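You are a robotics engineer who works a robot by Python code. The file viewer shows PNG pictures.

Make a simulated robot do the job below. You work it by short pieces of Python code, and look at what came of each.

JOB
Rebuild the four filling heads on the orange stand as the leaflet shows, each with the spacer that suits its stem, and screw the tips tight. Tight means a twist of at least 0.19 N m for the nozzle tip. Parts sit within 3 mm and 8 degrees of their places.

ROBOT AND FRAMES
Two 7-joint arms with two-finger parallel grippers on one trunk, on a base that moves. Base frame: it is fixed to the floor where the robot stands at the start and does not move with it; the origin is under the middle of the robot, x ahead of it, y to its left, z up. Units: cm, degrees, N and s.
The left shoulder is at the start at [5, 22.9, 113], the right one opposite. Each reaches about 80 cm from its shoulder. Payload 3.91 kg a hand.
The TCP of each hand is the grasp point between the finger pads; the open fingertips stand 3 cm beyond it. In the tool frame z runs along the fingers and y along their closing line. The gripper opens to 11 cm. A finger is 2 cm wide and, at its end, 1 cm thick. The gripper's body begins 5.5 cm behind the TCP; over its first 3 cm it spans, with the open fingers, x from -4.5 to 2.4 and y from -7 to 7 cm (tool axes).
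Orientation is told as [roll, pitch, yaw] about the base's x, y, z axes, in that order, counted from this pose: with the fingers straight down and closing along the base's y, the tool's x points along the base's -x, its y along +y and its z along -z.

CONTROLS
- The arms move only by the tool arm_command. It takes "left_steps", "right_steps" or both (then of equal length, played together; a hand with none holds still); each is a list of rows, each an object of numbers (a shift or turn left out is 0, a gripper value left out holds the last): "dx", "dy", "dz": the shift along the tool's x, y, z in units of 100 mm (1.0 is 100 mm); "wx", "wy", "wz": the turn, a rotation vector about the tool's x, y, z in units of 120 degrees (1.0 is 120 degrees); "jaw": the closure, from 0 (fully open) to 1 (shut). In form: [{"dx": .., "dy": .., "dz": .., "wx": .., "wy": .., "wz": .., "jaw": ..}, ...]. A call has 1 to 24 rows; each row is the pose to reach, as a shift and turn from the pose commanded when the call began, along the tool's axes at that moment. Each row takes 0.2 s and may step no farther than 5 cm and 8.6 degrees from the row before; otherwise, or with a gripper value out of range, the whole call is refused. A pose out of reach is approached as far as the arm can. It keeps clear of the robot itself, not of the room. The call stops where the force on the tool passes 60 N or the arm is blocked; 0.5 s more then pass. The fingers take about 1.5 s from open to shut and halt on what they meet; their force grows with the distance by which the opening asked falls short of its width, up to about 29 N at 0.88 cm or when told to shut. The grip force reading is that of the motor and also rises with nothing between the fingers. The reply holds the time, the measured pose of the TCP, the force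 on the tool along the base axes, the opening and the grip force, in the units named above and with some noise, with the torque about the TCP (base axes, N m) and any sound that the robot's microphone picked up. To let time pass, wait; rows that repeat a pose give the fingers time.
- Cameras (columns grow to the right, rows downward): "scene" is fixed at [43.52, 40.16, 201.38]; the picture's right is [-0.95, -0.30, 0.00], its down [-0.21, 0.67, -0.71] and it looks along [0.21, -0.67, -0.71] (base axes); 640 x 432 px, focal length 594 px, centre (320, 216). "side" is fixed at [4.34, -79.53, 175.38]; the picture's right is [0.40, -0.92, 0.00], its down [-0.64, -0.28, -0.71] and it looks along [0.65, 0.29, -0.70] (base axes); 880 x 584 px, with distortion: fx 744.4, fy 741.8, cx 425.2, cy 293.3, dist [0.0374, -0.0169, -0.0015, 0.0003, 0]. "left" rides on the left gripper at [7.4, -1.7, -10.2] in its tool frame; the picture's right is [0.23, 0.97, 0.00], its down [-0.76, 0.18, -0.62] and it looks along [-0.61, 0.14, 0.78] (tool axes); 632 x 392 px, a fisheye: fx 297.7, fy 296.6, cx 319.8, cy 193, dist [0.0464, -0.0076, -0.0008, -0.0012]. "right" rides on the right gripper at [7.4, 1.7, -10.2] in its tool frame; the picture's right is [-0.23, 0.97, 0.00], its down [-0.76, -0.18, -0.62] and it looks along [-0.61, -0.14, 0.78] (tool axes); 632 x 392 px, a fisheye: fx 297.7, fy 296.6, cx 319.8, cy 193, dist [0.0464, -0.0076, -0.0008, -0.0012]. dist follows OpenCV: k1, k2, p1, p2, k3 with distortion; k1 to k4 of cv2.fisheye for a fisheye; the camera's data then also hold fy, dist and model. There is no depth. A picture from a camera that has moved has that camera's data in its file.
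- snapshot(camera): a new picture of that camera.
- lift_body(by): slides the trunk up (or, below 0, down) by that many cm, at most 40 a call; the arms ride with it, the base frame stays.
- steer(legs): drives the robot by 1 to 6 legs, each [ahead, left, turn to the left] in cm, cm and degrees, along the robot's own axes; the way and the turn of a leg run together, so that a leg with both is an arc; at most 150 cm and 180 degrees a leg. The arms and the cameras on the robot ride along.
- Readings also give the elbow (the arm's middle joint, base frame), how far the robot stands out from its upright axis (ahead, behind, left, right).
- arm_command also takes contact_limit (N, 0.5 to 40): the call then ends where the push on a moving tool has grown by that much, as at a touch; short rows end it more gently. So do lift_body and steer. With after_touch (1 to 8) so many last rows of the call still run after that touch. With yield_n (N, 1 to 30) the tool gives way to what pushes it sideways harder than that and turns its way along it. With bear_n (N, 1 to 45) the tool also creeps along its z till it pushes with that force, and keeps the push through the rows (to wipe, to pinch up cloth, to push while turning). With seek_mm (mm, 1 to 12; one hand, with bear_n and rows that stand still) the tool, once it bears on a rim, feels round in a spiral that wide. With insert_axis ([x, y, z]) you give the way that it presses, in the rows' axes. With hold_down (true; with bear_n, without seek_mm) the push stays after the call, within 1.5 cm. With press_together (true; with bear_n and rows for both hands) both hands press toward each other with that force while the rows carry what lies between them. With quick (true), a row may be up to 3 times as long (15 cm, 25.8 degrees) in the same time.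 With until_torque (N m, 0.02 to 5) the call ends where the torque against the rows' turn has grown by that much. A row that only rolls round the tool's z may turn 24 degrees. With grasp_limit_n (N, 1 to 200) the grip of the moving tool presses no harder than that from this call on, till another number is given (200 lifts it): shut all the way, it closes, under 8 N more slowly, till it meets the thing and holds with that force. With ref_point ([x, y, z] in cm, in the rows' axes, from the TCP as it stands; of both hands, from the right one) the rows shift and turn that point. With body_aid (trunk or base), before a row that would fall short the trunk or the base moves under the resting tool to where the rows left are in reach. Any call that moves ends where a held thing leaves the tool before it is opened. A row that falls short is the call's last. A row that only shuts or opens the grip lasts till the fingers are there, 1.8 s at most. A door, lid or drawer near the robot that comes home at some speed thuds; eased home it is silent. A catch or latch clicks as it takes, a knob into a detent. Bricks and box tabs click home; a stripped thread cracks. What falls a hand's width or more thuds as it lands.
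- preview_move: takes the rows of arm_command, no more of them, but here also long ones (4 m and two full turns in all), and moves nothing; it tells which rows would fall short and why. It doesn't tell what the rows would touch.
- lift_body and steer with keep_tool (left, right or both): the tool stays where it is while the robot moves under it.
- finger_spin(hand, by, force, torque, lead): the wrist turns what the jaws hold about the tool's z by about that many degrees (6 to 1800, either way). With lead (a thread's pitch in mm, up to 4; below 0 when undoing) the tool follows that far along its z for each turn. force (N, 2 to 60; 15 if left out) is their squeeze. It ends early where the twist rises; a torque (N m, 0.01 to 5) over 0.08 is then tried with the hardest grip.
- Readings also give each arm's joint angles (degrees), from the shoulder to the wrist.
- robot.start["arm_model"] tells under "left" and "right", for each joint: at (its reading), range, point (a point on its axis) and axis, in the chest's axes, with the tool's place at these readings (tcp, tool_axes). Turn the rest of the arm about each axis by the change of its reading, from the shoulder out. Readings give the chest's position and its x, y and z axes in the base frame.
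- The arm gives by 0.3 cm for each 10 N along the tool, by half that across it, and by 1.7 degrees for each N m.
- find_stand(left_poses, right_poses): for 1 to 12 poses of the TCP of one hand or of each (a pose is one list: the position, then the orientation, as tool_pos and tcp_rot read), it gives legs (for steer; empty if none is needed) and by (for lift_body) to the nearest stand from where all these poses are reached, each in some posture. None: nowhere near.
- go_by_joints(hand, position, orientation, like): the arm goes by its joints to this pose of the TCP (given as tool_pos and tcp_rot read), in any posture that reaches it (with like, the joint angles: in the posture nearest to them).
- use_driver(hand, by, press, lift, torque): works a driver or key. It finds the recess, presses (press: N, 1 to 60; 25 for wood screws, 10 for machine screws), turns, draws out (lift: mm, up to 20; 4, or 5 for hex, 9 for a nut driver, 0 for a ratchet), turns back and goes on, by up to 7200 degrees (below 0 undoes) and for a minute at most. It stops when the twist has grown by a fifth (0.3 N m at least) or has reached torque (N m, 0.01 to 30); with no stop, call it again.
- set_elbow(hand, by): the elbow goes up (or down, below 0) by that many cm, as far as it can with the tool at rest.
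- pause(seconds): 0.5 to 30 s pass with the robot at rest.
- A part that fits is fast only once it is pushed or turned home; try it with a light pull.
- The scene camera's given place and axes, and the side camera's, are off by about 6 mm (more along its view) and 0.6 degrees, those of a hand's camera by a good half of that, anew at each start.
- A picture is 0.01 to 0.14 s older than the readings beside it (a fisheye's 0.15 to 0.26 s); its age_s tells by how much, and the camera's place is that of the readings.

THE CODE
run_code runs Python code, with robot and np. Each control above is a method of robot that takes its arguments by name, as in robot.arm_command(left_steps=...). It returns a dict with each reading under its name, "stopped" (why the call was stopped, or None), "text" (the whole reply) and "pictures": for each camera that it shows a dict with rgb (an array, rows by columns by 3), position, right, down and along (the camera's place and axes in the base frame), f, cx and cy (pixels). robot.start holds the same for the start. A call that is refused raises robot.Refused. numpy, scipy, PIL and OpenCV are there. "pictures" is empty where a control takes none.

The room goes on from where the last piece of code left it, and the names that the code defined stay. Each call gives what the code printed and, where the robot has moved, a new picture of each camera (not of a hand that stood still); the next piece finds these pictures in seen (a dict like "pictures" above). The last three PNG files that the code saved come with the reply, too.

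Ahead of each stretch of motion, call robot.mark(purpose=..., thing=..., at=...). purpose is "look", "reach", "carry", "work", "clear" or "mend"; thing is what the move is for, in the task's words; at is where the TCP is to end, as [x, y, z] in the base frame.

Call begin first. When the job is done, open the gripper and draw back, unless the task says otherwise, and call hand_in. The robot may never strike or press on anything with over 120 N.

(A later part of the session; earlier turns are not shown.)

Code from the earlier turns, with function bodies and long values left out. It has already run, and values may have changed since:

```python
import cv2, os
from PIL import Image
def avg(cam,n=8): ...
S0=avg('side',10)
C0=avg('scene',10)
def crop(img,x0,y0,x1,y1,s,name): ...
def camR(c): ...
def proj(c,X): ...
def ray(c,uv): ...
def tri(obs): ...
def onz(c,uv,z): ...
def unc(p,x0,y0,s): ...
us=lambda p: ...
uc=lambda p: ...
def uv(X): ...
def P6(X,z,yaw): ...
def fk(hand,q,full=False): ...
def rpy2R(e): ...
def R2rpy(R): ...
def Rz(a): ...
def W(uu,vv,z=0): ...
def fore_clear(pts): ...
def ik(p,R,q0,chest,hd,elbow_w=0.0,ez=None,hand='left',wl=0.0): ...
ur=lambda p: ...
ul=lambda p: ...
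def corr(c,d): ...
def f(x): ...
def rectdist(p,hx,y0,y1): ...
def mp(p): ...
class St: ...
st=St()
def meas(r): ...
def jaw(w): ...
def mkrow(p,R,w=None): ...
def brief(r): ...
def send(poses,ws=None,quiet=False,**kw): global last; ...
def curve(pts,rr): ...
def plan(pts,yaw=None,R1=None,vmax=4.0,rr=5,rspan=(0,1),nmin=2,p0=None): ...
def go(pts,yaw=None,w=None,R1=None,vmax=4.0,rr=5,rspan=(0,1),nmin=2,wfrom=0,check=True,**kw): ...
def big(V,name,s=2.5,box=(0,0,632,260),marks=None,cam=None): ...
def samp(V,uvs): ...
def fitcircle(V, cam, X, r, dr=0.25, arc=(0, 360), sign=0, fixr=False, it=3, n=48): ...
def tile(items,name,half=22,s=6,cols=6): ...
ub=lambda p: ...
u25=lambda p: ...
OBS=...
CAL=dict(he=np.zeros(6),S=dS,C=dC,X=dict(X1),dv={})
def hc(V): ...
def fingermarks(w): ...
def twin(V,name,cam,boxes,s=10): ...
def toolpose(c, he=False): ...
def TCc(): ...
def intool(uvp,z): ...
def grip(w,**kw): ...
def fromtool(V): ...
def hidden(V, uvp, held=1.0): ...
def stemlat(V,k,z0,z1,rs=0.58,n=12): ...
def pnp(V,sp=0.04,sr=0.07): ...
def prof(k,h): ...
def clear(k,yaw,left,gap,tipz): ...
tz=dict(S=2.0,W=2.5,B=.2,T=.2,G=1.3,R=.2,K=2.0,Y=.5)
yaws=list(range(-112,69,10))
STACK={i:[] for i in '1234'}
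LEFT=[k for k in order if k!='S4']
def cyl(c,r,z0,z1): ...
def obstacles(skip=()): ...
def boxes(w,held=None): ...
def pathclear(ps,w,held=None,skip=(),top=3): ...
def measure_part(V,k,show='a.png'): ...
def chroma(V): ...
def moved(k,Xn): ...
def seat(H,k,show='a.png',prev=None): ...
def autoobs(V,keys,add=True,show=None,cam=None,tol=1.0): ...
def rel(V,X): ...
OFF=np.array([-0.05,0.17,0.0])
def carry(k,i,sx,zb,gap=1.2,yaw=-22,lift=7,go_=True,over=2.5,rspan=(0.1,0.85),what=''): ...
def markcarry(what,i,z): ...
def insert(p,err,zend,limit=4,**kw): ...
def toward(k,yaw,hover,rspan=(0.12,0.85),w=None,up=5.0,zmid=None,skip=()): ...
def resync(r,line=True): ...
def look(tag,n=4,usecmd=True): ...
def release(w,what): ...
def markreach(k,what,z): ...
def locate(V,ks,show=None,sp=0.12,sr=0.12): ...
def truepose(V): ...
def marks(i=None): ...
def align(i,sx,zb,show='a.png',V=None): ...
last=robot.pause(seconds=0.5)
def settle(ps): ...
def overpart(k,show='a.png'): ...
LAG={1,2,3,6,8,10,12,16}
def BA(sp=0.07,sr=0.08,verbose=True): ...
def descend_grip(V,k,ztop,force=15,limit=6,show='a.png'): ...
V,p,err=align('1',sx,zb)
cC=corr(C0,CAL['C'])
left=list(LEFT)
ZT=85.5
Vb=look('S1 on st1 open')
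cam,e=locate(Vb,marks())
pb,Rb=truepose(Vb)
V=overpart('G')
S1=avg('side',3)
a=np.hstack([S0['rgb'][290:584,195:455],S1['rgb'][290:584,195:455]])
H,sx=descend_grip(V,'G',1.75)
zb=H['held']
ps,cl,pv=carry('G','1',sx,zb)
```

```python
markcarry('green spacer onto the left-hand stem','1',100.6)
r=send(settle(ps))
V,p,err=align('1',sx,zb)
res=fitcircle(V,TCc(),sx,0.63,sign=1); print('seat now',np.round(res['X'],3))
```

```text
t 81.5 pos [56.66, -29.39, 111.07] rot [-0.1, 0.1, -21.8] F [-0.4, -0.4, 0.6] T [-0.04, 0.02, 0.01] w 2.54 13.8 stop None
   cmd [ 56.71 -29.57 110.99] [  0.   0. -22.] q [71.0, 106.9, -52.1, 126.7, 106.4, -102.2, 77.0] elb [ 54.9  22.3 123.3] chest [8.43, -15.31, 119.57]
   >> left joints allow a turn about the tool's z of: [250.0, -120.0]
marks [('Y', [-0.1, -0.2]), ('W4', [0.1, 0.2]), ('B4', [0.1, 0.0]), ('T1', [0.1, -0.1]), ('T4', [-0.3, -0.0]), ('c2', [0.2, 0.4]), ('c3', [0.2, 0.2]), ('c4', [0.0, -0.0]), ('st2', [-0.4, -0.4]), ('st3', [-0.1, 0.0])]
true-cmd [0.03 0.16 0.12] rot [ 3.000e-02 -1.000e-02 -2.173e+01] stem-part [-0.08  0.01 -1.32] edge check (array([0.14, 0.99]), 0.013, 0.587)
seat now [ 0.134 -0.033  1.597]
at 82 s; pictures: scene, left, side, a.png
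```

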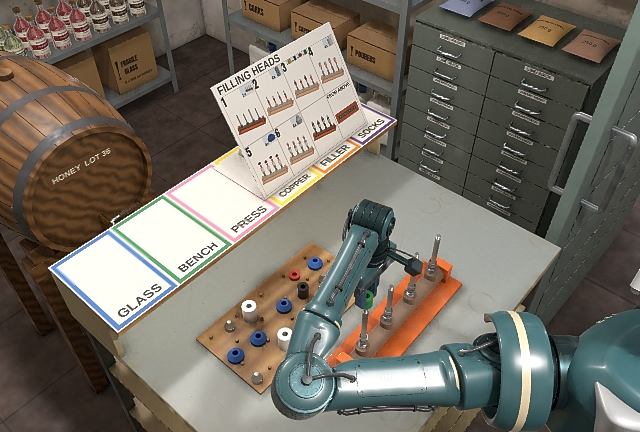

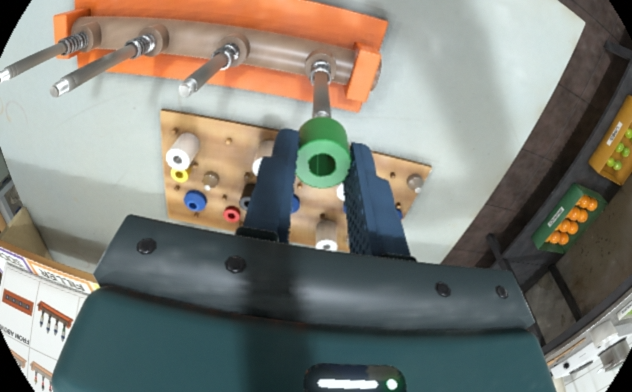

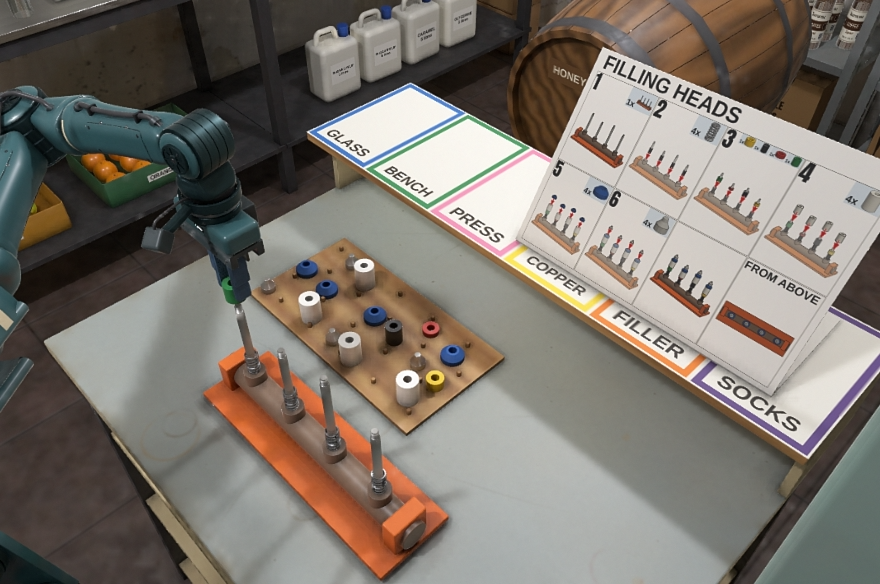

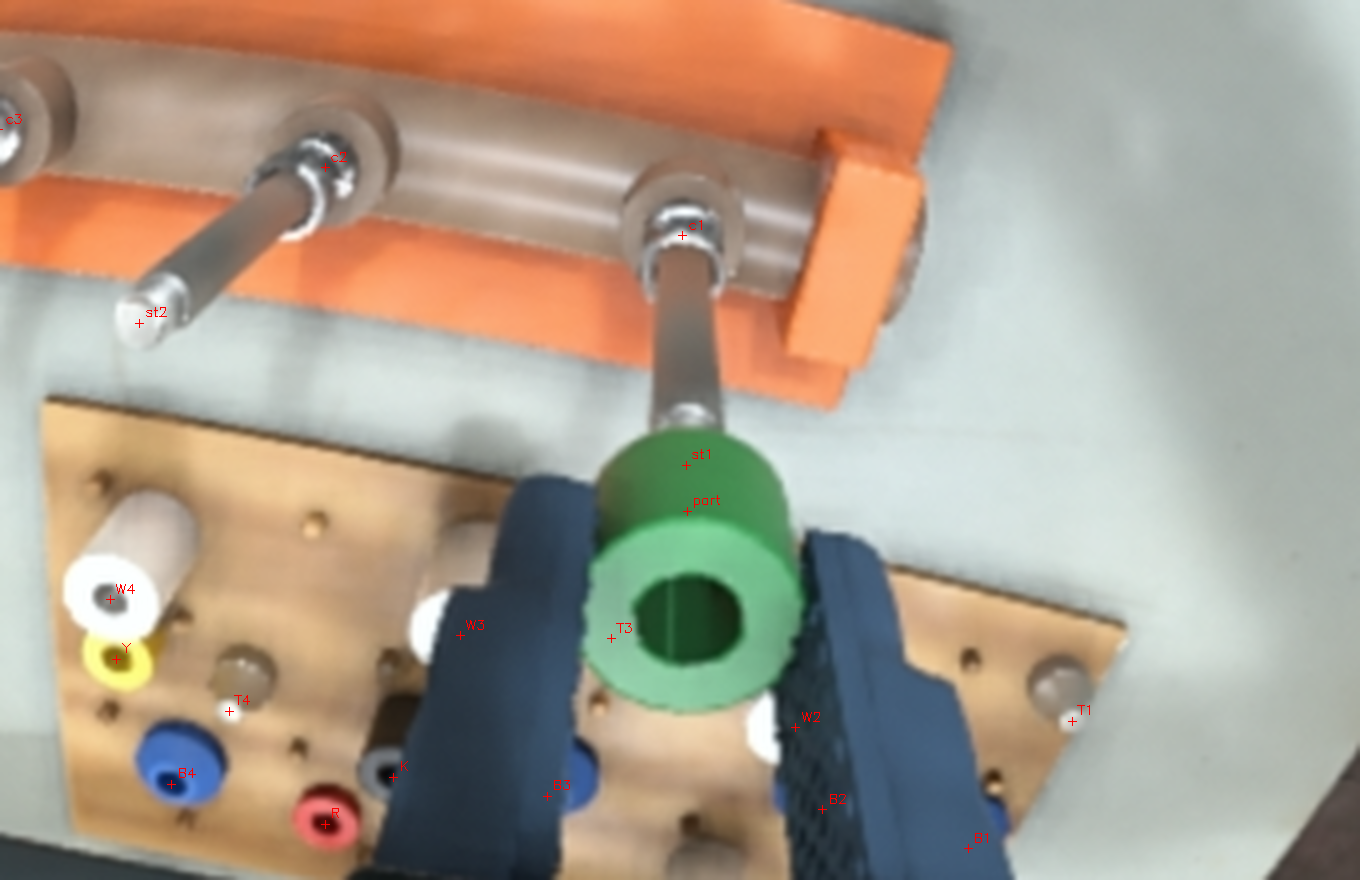

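```python
def insert(p,err,zend,limit=5,drift=(0,0),**kw):
    c=st.p+[err[0],err[1],0]; zoff=p[2]-st.p[2]-0.05; z0=p[2]; gap=-err[2]
    zs=[z0-0.35*gap,z0-0.75*gap,z0-gap-0.2,z0-gap-0.7,z0-gap-1.3]
    zs=[z for z in zs if z>zend+0.6]
    while zs[-1]-1.5>zend+0.9: zs.append(zs[-1]-1.5)
    if zs[-1]>zend+1.1: zs.append(zend+0.9)
    zs+=[zend+0.3,zend]
    fr=lambda z:np.clip((z0-gap-z)/9,0,1)
    r=send([(np.array([c[0]+drift[0]*fr(z),c[1]+drift[1]*fr(z),z-zoff]),st.R) for z in zs],contact_limit=limit,**kw)
    if r['stopped']: resync(r)
    return r
r=insert(p,err+[0.04,0.0,0],CAL['X']['st1'][2]-4.95,limit=6,drift=(0.06,0))
if not r['stopped']:
    STACK['1'].append((1.3,95.6,98.45))
    ps,cl,pv=toward('R',-3,92.0,w=3.7)
```

```text
t 86.3 pos [56.64, -29.37, 100.28] rot [-0.1, 0.1, -21.8] F [0.9, 0.6, -0.3] T [-0.01, 0.02, -0.04] w 2.54 13.8 stop None
   cmd [ 56.73 -29.56 100.37] [  0.   0. -22.] q [62.5, 109.4, -68.5, 130.8, 93.7, -80.7, 76.3] elb [ 54.2  22.7 124.3] chest [8.43, -15.32, 119.57]
   >> left joints allow a turn about the tool's z of: [240.0, -90.0]
13 [(('st1', 'tipR'), (0.46, 0)), (('st1', 'tipL'), (0.64, 0)), (('st1', 'palm'), (0.67, 0)), (('st1', 'fR'), (1.05, 2)), (('st1', 'fL'), (1.34, 0))] every row is in reach
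at 86 s; pictures: scene, left, side
```

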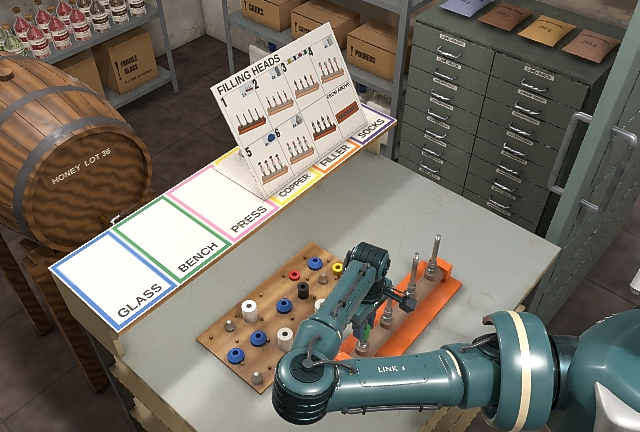

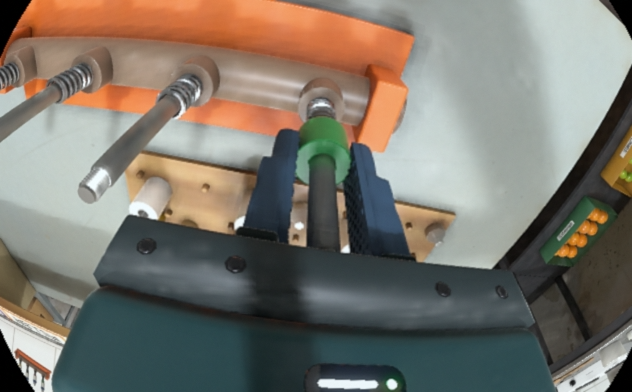

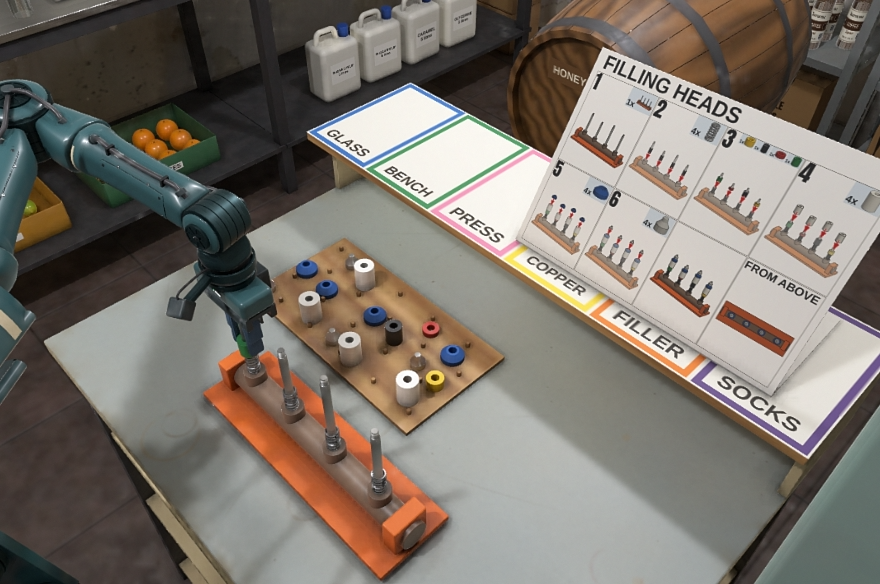

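```python
r=release(3.7,'green spacer')
markreach('R','red spacer',88.8); r=send(settle(ps))
V=overpart('R')
```

```text
t 86.9 pos [56.65, -29.36, 100.28] rot [-0.1, 0.1, -21.8] F [0.5, -0.5, 0.1] T [-0.02, 0.01, 0.04] w 3.76 0.2 stop None
   cmd [ 56.73 -29.56 100.37] [  0.   0. -22.] q [62.5, 109.4, -68.5, 130.8, 93.7, -80.7, 76.3] elb [ 54.2  22.7 124.3] chest [8.43, -15.32, 119.57]
   >> left joints allow a turn about the tool's z of: [240.0, -90.0]
t 89.9 pos [78.71, -47.29, 92.28] rot [-0.1, 0.0, -2.9] F [-0.1, -0.4, 0.2] T [-0.04, -0.04, 0.0] w 3.76 0.1 stop None
   cmd [ 78.69 -47.65  92.  ] [ 0.  0. -3.] q [65.2, 60.3, -60.9, 45.4, 76.5, -86.5, 54.9] elb [ 64.9   2.1 113.6] chest [8.34, -15.31, 119.76]
   >> left joints allow a turn about the tool's z of: [220.0, -120.0]
marks [('K', [-0.2, 0.1]), ('W2', [-0.1, 0.0]), ('W3', [0.2, -0.3]), ('B1', [0.0, -0.0]), ('B2', [-0.0, 0.1]), ('B3', [0.0, 0.2]), ('B4', [0.2, 0.0]), ('T3', [-0.2, -0.8])]
R seen-map [-0.01 -0.03  0.  ] r 0.66 rms 0.01 true-cmd [-0.06  0.32  0.29] local [-0.01 -0.17  5.6 ]
at 90 s; pictures: scene, left, side, a.png
```

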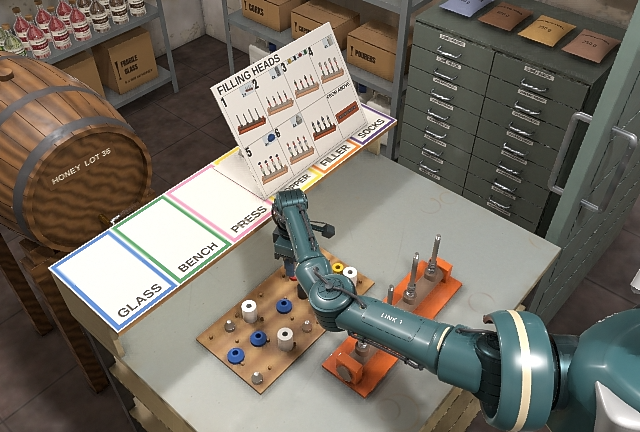

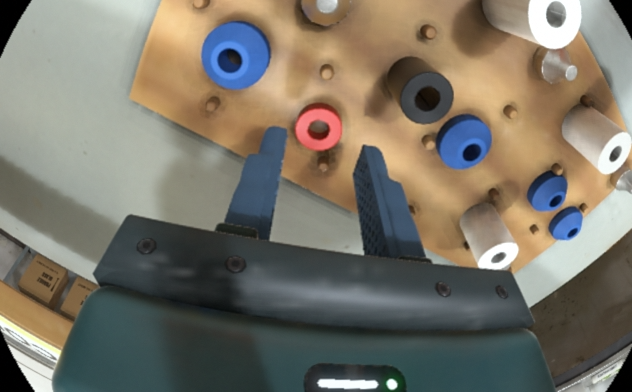

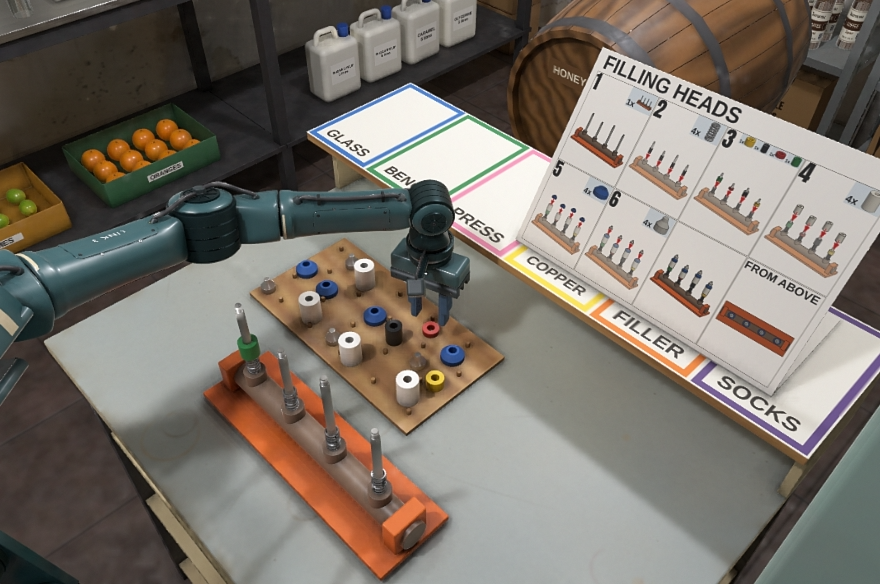

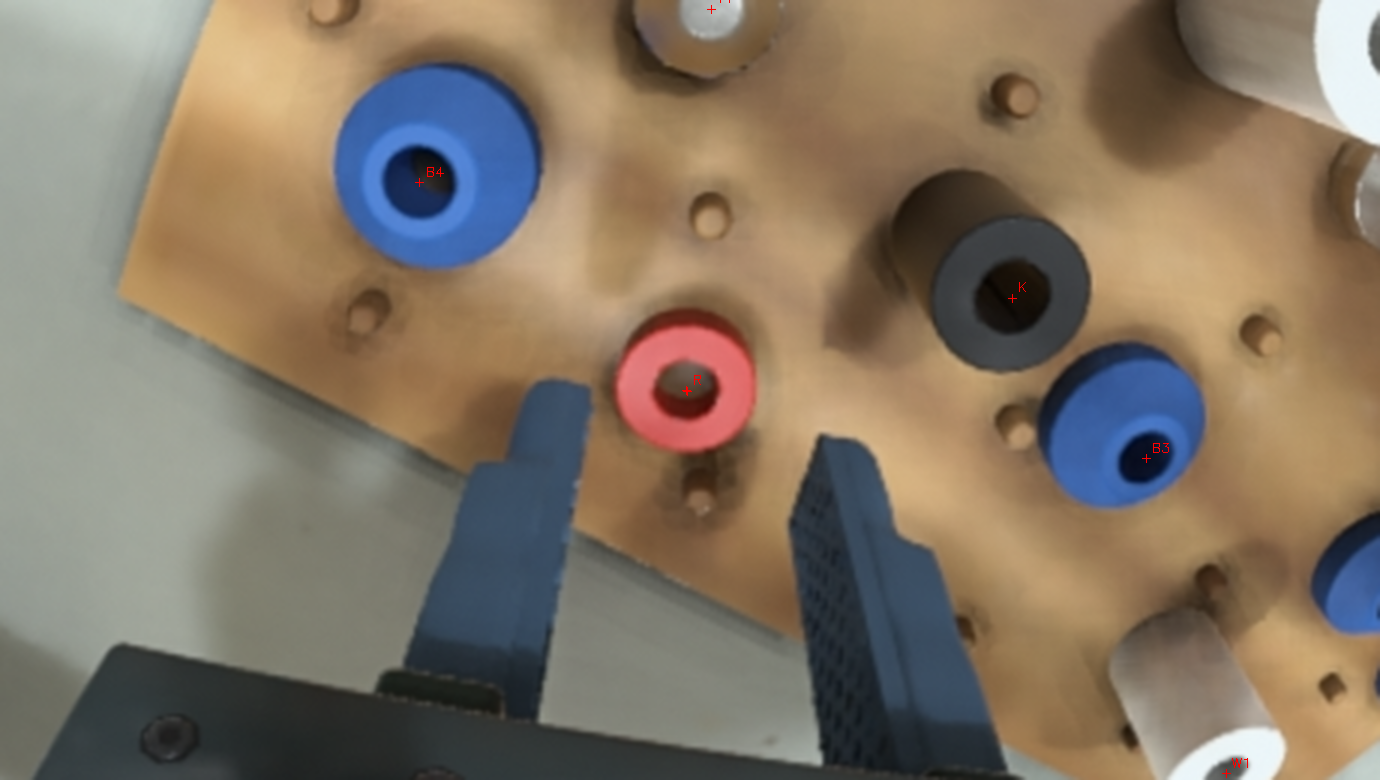

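```python
def descend_grip(V,k,ztop,force=15,limit=6,show='a.png',wm=0.35):
    OBS.append((V['i'],k,V['res']['uv'],V['sg'])); LAG.add(V['i']); BA(verbose=False)
    p,Rt=truepose(V); cam=corr(V,CAL['he']+CAL['dv'][V['i']]); X=onz(cam,V['res']['uv'],CAL['X'][k][2])
    tgt=X-Rt@np.array([0,0,ztop]); off=wm*(p-st.p)+(1-wm)*OFF; c=tgt-off
    print('local',np.round(Rt.T@(X-p),2),'true-cmd',np.round(p-st.p,2))
    r=go([[c[0],c[1],st.p[2]-1.0],c],vmax=1.5,rr=1,contact_limit=limit,check=False,quiet=True)
    if r['stopped']: brief(r); resync(r); return None,None
    r=grip(0,grasp_limit_n=force)
    LEFT.remove(k); H=look(k+' held'); H['held']=H['tp'][2]-ZT
    cam,e=locate(H,marks())
    p,Rt=truepose(H); print('marks',e,'true-cmd',np.round(p-st.p,2))
    H['ztop']=p[2]-CAL['X'][k][2]; H['held']=p[2]-ZT
    return H,seat(H,k,show=show)
def carry_align(k,i,what,zend,**kw):
    global ps,V,p,err
    ps,cl,pv=carry(k,i,sx,zb,**kw)
    far=[c for c in cl if c[0][0].startswith('st') and c[1][0]<0.9 or c[0][0]=='ledge' and c[1][0]<0.9]
    if far or 'every row' not in pv: print('NOT SENT'); return
    markcarry(what,i,zend); r=send(settle(ps))
    V,p,err=align(i,sx,zb,show='b.png')
    if k[0] not in 'ST':
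        res=fitcircle(V,TCc(),sx,0.63,sign=1); print('seat now',np.round(res['X'],3))
H,sx=descend_grip(V,'R',2.05)
zb=H['held']
if abs(sx[0])<0.3 and 2.3<last['left_grip_width']<2.8: carry_align('R','2','red spacer onto the second stem',99.0)
```

```text
local [-0.01 -0.17  5.61] true-cmd [-0.07  0.34  0.3 ]
t 92.9 pos [78.66, -47.53, 88.77] rot [0.0, -0.1, -2.9] F [0.3, 0.8, 2.8] T [-0.01, 0.02, -0.04] w 2.71 13.2 stop None
   cmd [ 78.68 -47.72  88.64] [ 0.  0. -3.] q [62.2, 57.5, -60.6, 41.1, 76.3, -82.5, 53.1] elb [ 64.9   0.8 112. ] chest [8.32, -15.29, 119.76]
   >> left joints allow a turn about the tool's z of: [220.0, -120.0]
marks [('K', [0.0, 0.0]), ('W3', [0.0, -0.2]), ('B1', [-0.1, 0.0]), ('B2', [0.0, 0.1]), ('B3', [0.0, 0.2]), ('B4', [0.1, 0.0]), ('T3', [-0.3, -0.2])] true-cmd [-0.06  0.24  0.08]
seat R [ 0.01  -0.041  2.028] r 0.67 rms 0.012 bottom at 3.23
13 [(('pegs', 'held'), (0.67, 0)), (('pegs', 'tipR'), (1.05, 0)), (('st2', 'held'), (1.2, 12)), (('st2', 'tipR'), (1.57, 12))] every row is in reach
t 96.0 pos [53.24, -37.7, 108.28] rot [0.2, -0.1, -21.8] F [0.8, 0.2, 0.4] T [-0.02, -0.03, 0.0] w 2.71 13.9 stop None
   cmd [ 53.2  -37.84 108.18] [  0.   0. -22.] q [68.3, 86.1, -52.2, 123.4, 97.7, -104.4, 91.3] elb [ 61.9  14.5 119.6] chest [8.38, -15.24, 119.82]
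   >> left joints allow a turn about the tool's z of: [260.0, -80.0]
marks [('B1', [-0.1, -0.0]), ('T1', [0.1, -0.0]), ('c3', [0.4, 0.1]), ('c4', [0.1, 0.1]), ('st1', [0.2, -0.1]), ('st3', [-0.2, -0.0]), ('st4', [-0.1, 0.1])]
true-cmd [-0.05  0.15  0.16] rot [  0.18  -0.15 -21.78] stem-part [-0.01  0.02 -1.36] edge check (array([0.14, 0.99]), -0.016, 0.587)
seat now [ 0.033 -0.05   2.028]
at 96 s; pictures: scene, left, side, a.png, b.png
```

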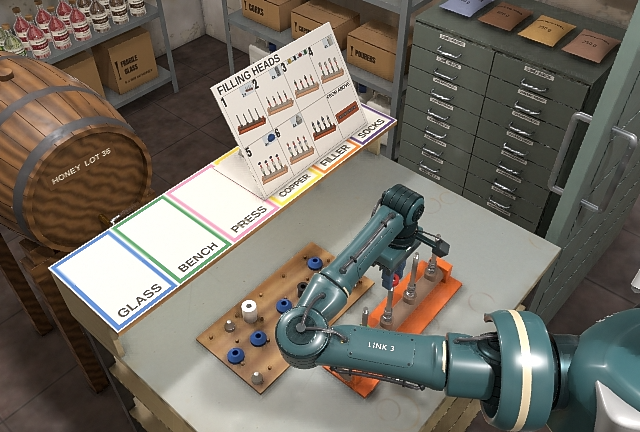

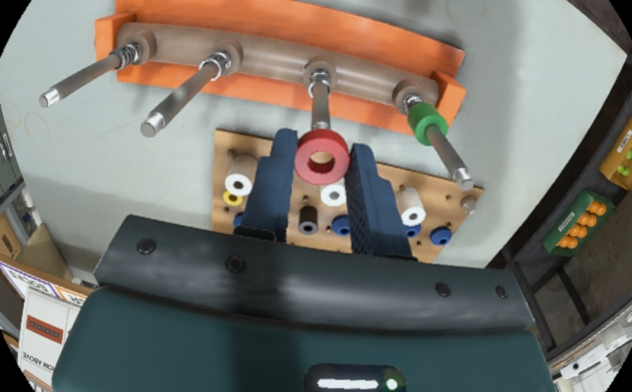

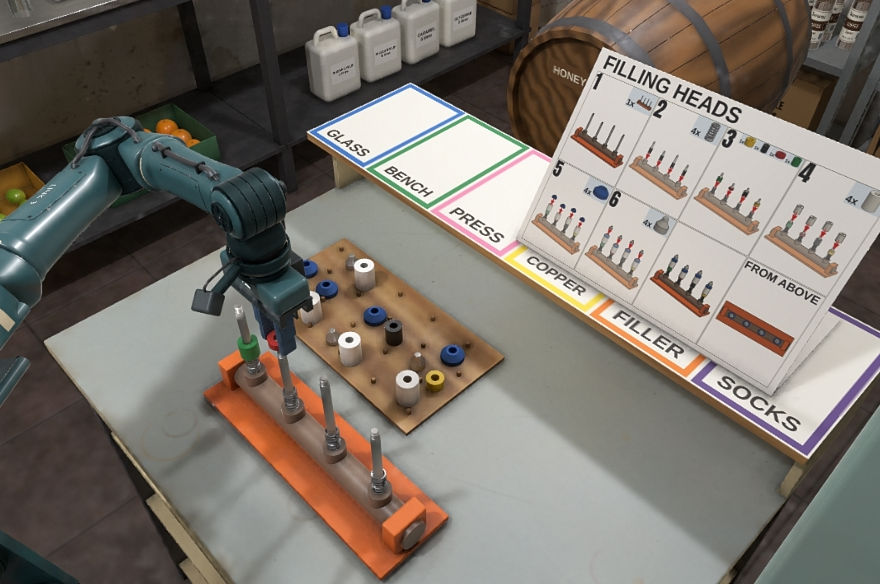

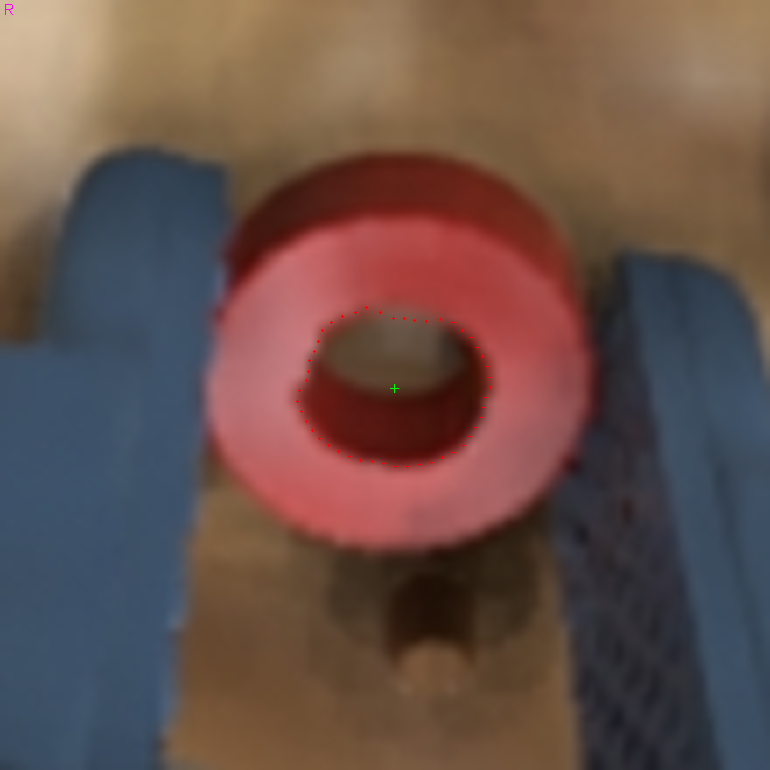

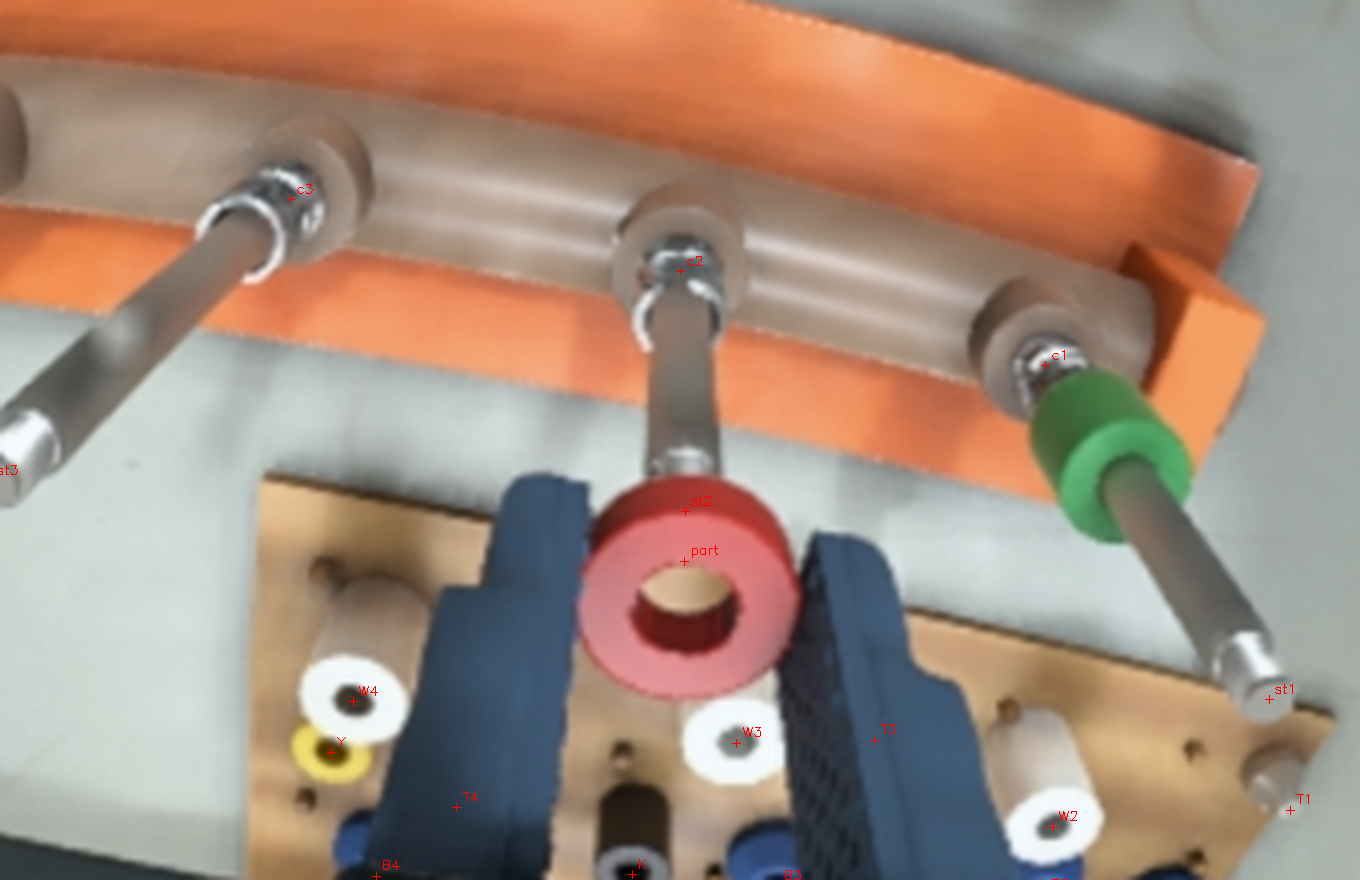

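```python
res=fitcircle(V,TCc(),sx,1.3,sign=0,arc=(120,240),fixr=False); print('outer',np.round(res['X'],3),res['r'])
r=insert(p,err+[0.03,-0.02,0],95.63+zb+0.15,limit=6,drift=(0.06,0))
if not r['stopped']:
    STACK['2'].append((1.3,95.6,96.85))
    ps,cl,pv=toward('K',-22,94.0,w=3.8)
    if 'every row' in pv and cl[0][1][0]>0.3:
        r=release(3.8,'red spacer')
        markreach('K','black spacer',90.8); r=send(settle(ps))
        V=overpart('K')
```

```text
outer [-0.072  0.067  2.028] 1.2863311010376277
t 100.2 pos [53.15, -37.6, 98.86] rot [0.1, -0.1, -21.8] F [-0.2, 0.4, -0.6] T [-0.02, 0.0, 0.01] w 2.71 13.3 stop None
   cmd [ 53.27 -37.84  98.9 ] [  0.   0. -22.] q [57.0, 88.4, -60.5, 125.2, 87.1, -87.8, 90.3] elb [ 61.2  15.2 119.2] chest [8.38, -15.24, 119.82]
   >> left joints allow a turn about the tool's z of: [260.0, -80.0]
11 [(('st2', 'tipR'), (0.53, 0)), (('st2', 'tipL'), (0.67, 0)), (('st2', 'palm'), (0.83, 0)), (('st2', 'fR'), (1.23, 1)), (('st3', 'palm'), (1.33, 0))] every row is in reach
t 100.7 pos [53.15, -37.6, 98.86] rot [0.1, -0.1, -21.8] F [-0.7, 0.1, 0.1] T [0.02, -0.04, 0.0] w 3.79 0.0 stop None
   cmd [ 53.27 -37.84  98.9 ] [  0.   0. -22.] q [56.9, 88.4, -60.5, 125.2, 87.1, -87.7, 90.3] elb [ 61.2  15.2 119.2] chest [8.38, -15.24, 119.82]
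   >> left joints allow a turn about the tool's z of: [260.0, -80.0]
t 103.3 pos [74.74, -42.64, 93.88] rot [0.2, 0.0, -21.8] F [0.3, -0.5, 0.1] T [0.01, 0.01, -0.01] w 3.79 0.0 stop None
   cmd [ 74.76 -42.94  94.  ] [  0.   0. -22.] q [60.4, 75.4, -64.3, 71.4, 84.0, -84.8, 48.2] elb [ 63.7   9.7 116. ] chest [8.47, -15.28, 119.91]
   >> left joints allow a turn about the tool's z of: [220.0, -120.0]
marks [('Y', [0.1, -0.0]), ('W1', [-0.0, 0.0]), ('W2', [-0.1, 0.1]), ('W3', [-0.0, -0.1]), ('B1', [0.1, 0.1]), ('B2', [0.0, 0.0]), ('B4', [-0.1, 0.1]), ('T2', [0.0, -0.4]), ('T3', [0.0, -0.3]), ('T4', [0.1, 0.1])]
K seen-map [-0.01 -0.01  0.  ] r 0.67 rms 0.014 true-cmd [-0.06  0.22  0.06] local [-0.02 -0.08  4.97]
at 103 s; pictures: scene, left, side, a.png
```

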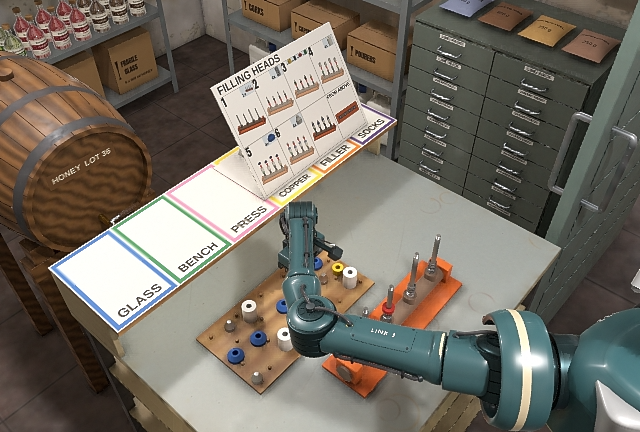

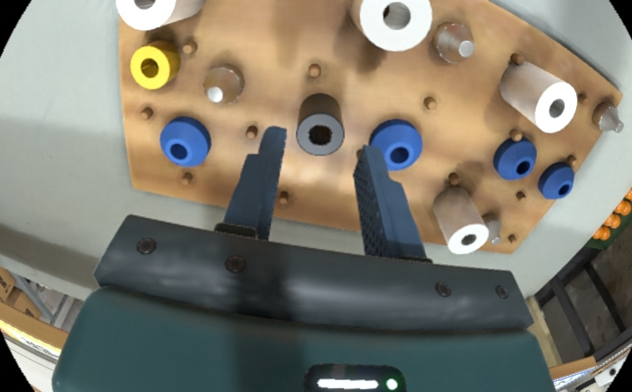

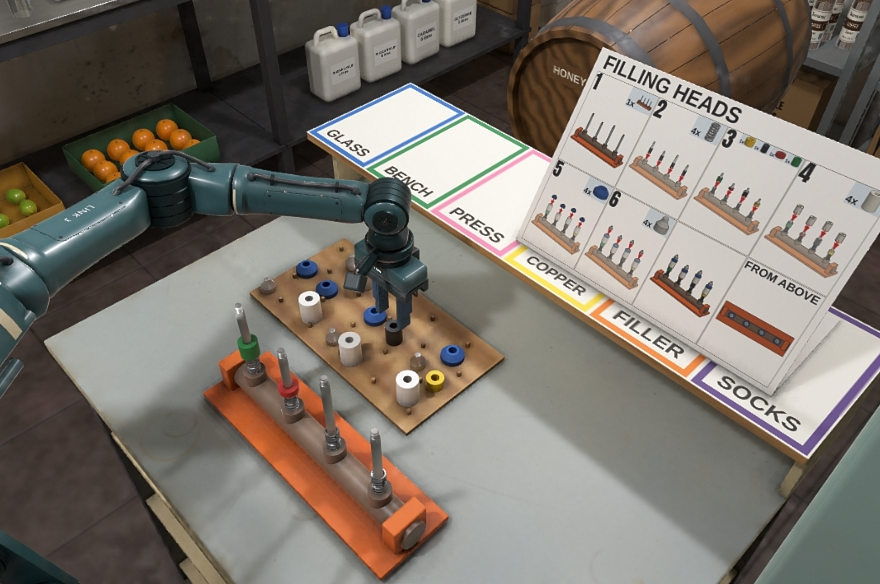

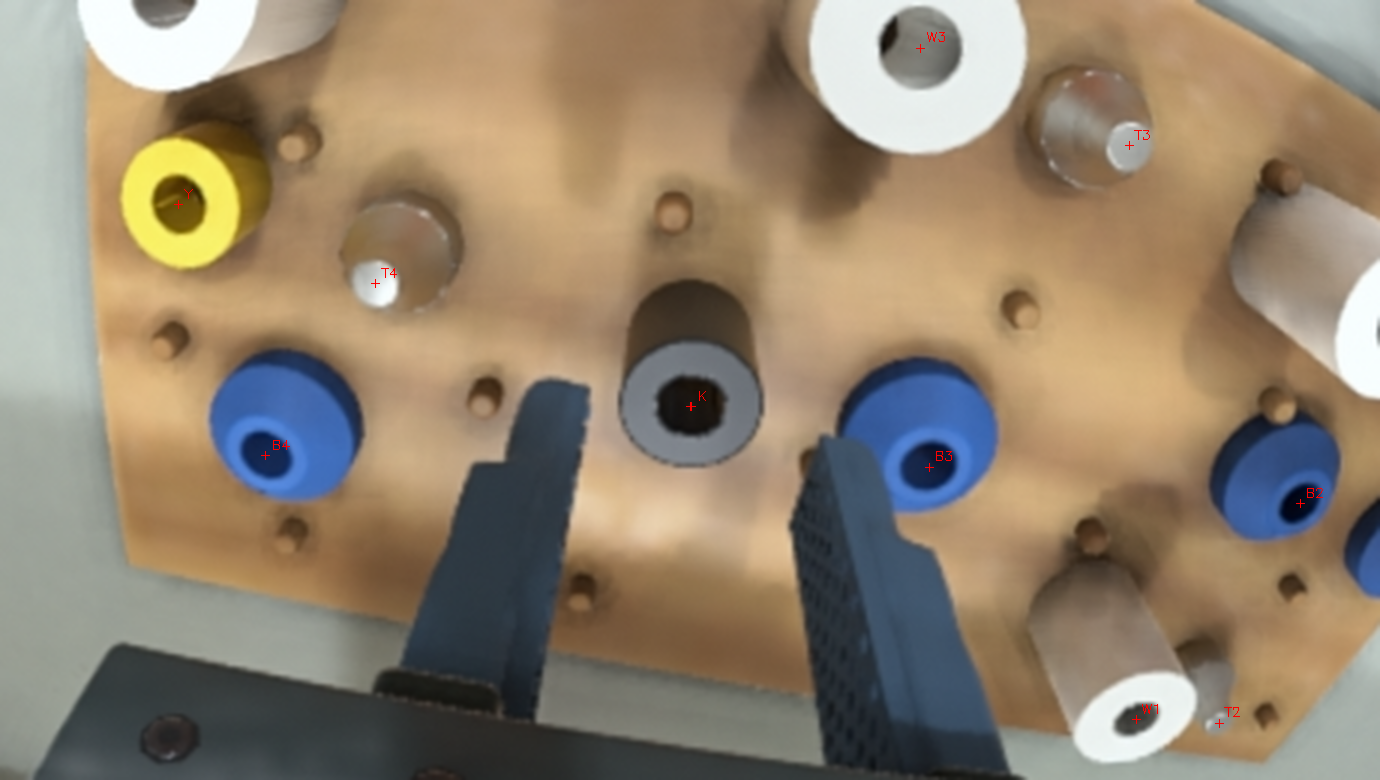

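```python
H,sx=descend_grip(V,'K',1.8)
zb=H['held']
if abs(sx[0])<0.3 and 2.3<last['left_grip_width']<2.8: carry_align('K','3','black spacer onto the third stem',101.3)
```

```text
local [-0.01 -0.08  4.96] true-cmd [-0.05  0.22  0.06]
t 106.0 pos [74.8, -42.64, 91.0] rot [0.1, -0.1, -21.8] F [-0.2, -0.5, 1.4] T [-0.02, -0.02, -0.04] w 2.71 14.0 stop None
   cmd [ 74.75 -42.97  90.88] [  0.   0. -22.] q [57.2, 74.0, -65.0, 69.6, 84.1, -80.7, 47.7] elb [ 63.8   9.2 114.7] chest [8.46, -15.28, 119.91]
   >> left joints allow a turn about the tool's z of: [220.0, -120.0]
marks [('Y', [0.1, 0.0]), ('W2', [-0.1, 0.0]), ('W3', [-0.0, 0.0]), ('B1', [0.1, -0.0]), ('B2', [-0.1, 0.0]), ('B4', [-0.0, 0.0]), ('T3', [0.1, -0.3]), ('T4', [-0.1, -0.0])] true-cmd [0.03 0.23 0.02]
seat K [ 0.053 -0.038  1.8  ] r 0.68 rms 0.019 bottom at 5.4
13 [(('pegs', 'held'), (1.14, 0)), (('st3', 'held'), (1.2, 12)), (('B3', 'tipR'), (2.28, 0)), (('pegs', 'tipL'), (2.34, 0))] every row is in reach
t 109.1 pos [49.87, -46.08, 112.81] rot [0.2, -0.1, -21.8] F [0.1, 1.2, 0.1] T [0.0, 0.01, -0.01] w 2.71 13.6 stop None
   cmd [ 49.84 -46.2  112.79] [  0.   0. -22.] q [97.4, 67.0, -76.3, 109.4, 99.9, -108.4, 97.9] elb [ 65.1   4.4 122.2] chest [8.47, -15.29, 119.9]
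   >> left joints allow a turn about the tool's z of: [270.0, -70.0]
marks [('W2', [-0.1, 0.1]), ('B1', [0.1, -0.2]), ('B2', [-0.0, -0.0]), ('T3', [0.3, 0.1]), ('st1', [-0.2, 0.2]), ('st2', [0.3, -0.0]), ('st4', [-0.1, 0.0])]
true-cmd [0.03 0.1  0.08] rot [  0.17  -0.06 -21.76] stem-part [-0.09  0.05 -1.28] edge check (array([0.13, 0.99]), -0.011, 0.587)
seat now [ 0.054 -0.032  1.8  ]
at 109 s; pictures: scene, left, side, a.png, b.png
```

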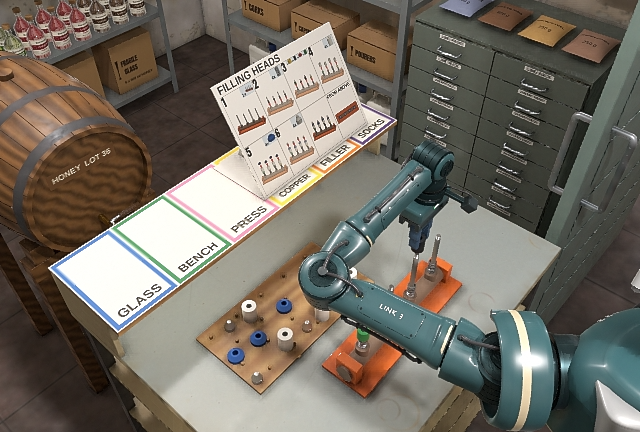

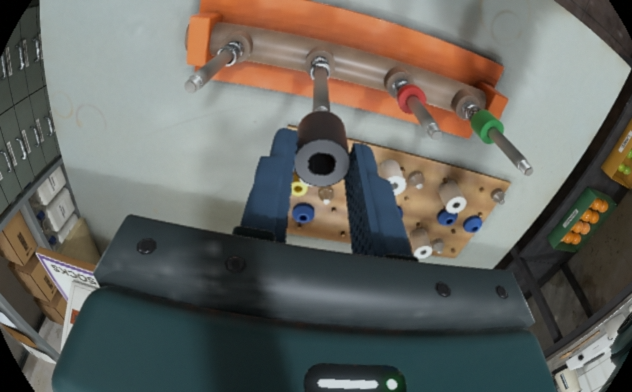

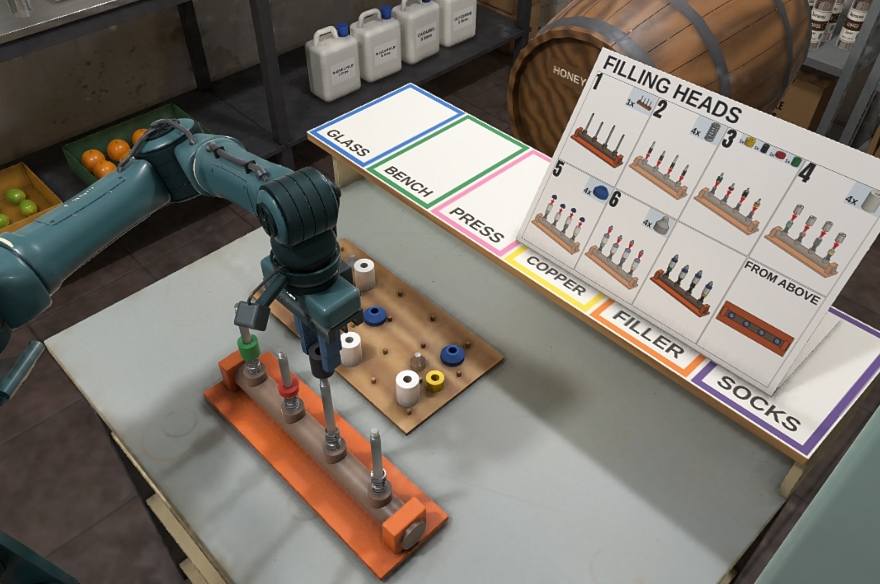

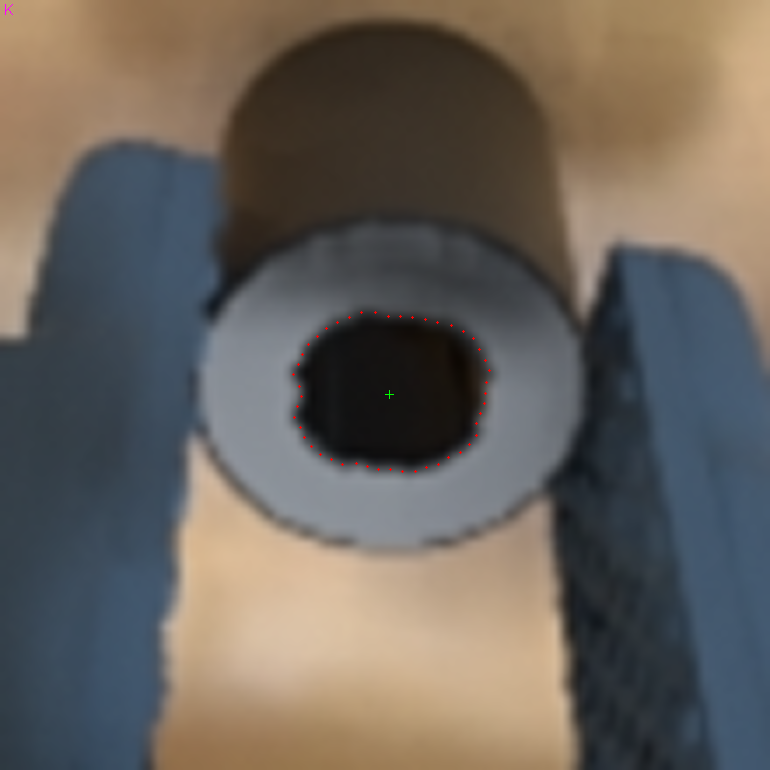

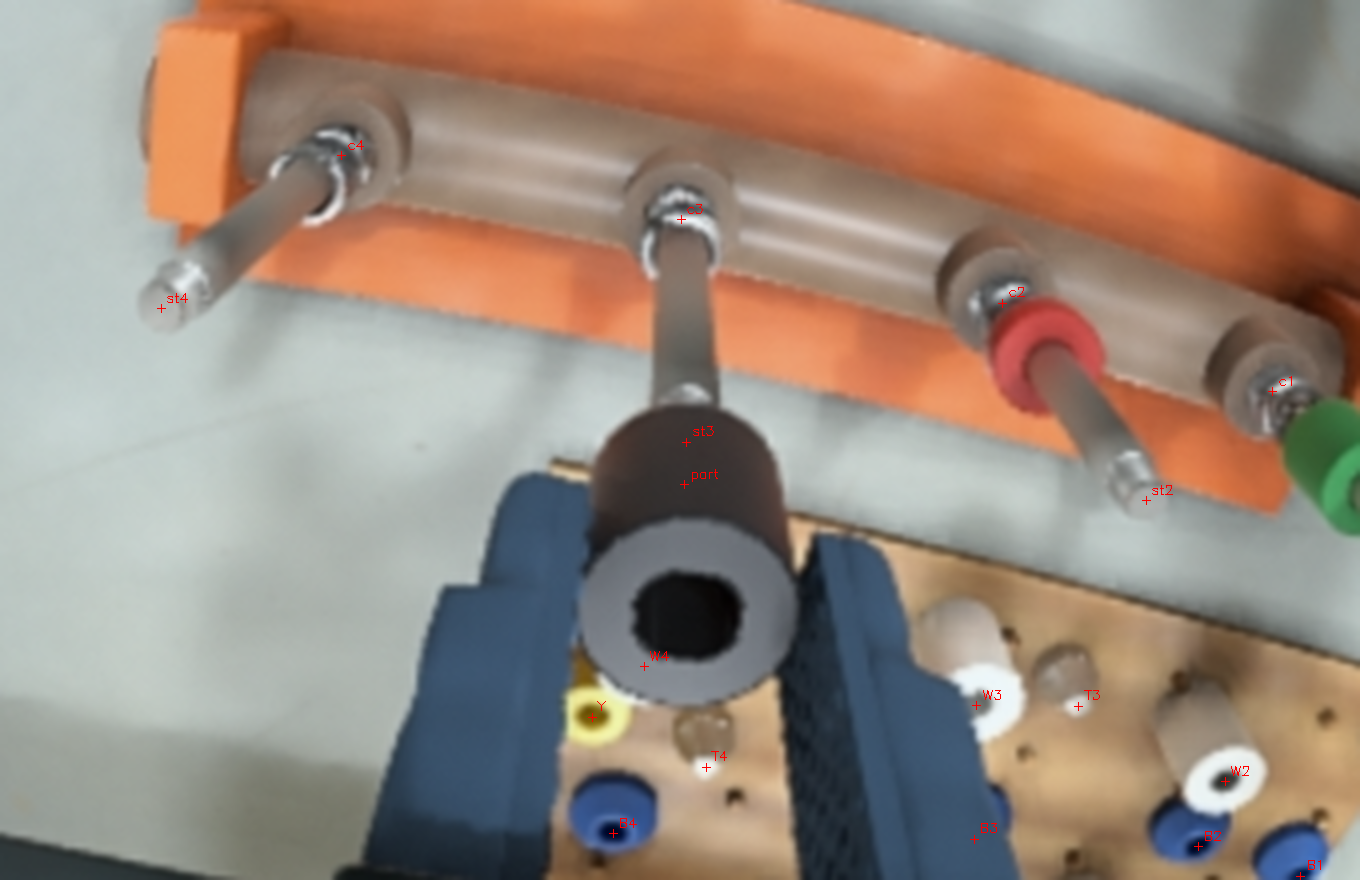

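```python
r=insert(p,err*[0.7,0.7,1],CAL['X']['st3'][2]-4.95,limit=6,drift=(0.02,0))
if not r['stopped']:
    STACK['3'].append((1.3,95.6,99.25))
    print([(y,np.round(clear('Y',y,LEFT,0.5,0.7)[0],2),clear('Y',y,LEFT,0.5,0.7)[1]) for y in range(-80,-50,4)])
    ps,cl,pv=toward('Y',-70,93.8,w=3.7)
    if 'every row' in pv and cl[0][1][0]>0.3:
        r=release(3.7,'black spacer')
        markreach('Y','yellow spacer',89.2); r=send(settle(ps))
        V=overpart('Y')
```

```text
t 114.2 pos [49.63, -46.06, 101.23] rot [0.2, -0.1, -21.8] F [-0.3, 0.0, -0.1] T [-0.04, 0.01, -0.02] w 2.71 14.5 stop None
   cmd [ 49.8  -46.16 101.21] [  0.   0. -22.] q [83.5, 70.4, -81.7, 114.5, 88.8, -93.0, 97.5] elb [ 65.    6.3 119.2] chest [8.46, -15.28, 119.9]
   >> left joints allow a turn about the tool's z of: [270.0, -70.0]
[(-80, np.float64(0.44), 'W4'), (-76, np.float64(0.66), 'W4'), (-72, np.float64(0.87), 'W4'), (-68, np.float64(0.84), 'T4'), (-64, np.float64(0.7), 'T4'), (-60, np.float64(0.59), 'T4'), (-56, np.float64(0.52), 'T4'), (-52, np.float64(0.48), 'T4')]
11 [(('st3', 'tipR'), (0.47, 0)), (('st3', 'tipL'), (0.63, 0)), (('st3', 'palm'), (0.7, 0)), (('st3', 'fR'), (1.17, 1)), (('st3', 'fL'), (1.28, 2))] every row is in reach
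t 114.8 pos [49.62, -46.06, 101.23] rot [0.1, -0.1, -21.8] F [-0.5, 0.3, -0.2] T [0.02, 0.0, 0.03] w 3.72 0.0 stop None
   cmd [ 49.8  -46.16 101.21] [  0.   0. -22.] q [83.5, 70.4, -81.7, 114.5, 88.8, -93.0, 97.5] elb [ 65.    6.3 119.2] chest [8.46, -15.28, 119.9]
   >> left joints allow a turn about the tool's z of: [270.0, -70.0]
t 117.5 pos [68.95, -52.36, 93.87] rot [0.1, 0.2, -69.8] F [-0.1, 0.0, 0.7] T [0.01, -0.01, 0.05] w 3.72 0.1 stop None
   cmd [ 68.93 -52.56  93.8 ] [  0.   0. -70.] q [79.7, 61.1, -86.8, 65.0, 87.8, -82.8, 9.4] elb [ 65.8   1.7 116.8] chest [8.23, -15.29, 119.54]
   >> left joints allow a turn about the tool's z of: [180.0, -160.0]
marks [('W4', [-0.0, 0.1]), ('B3', [-0.0, 0.0]), ('T4', [0.1, -0.2])]
Y seen-map [-0.02 -0.01  0.  ] r 0.64 rms 0.005 true-cmd [-0.02  0.08  0.03] local [ 0.08 -0.03  6.35]
at 117 s; pictures: scene, left, side, a.png
```

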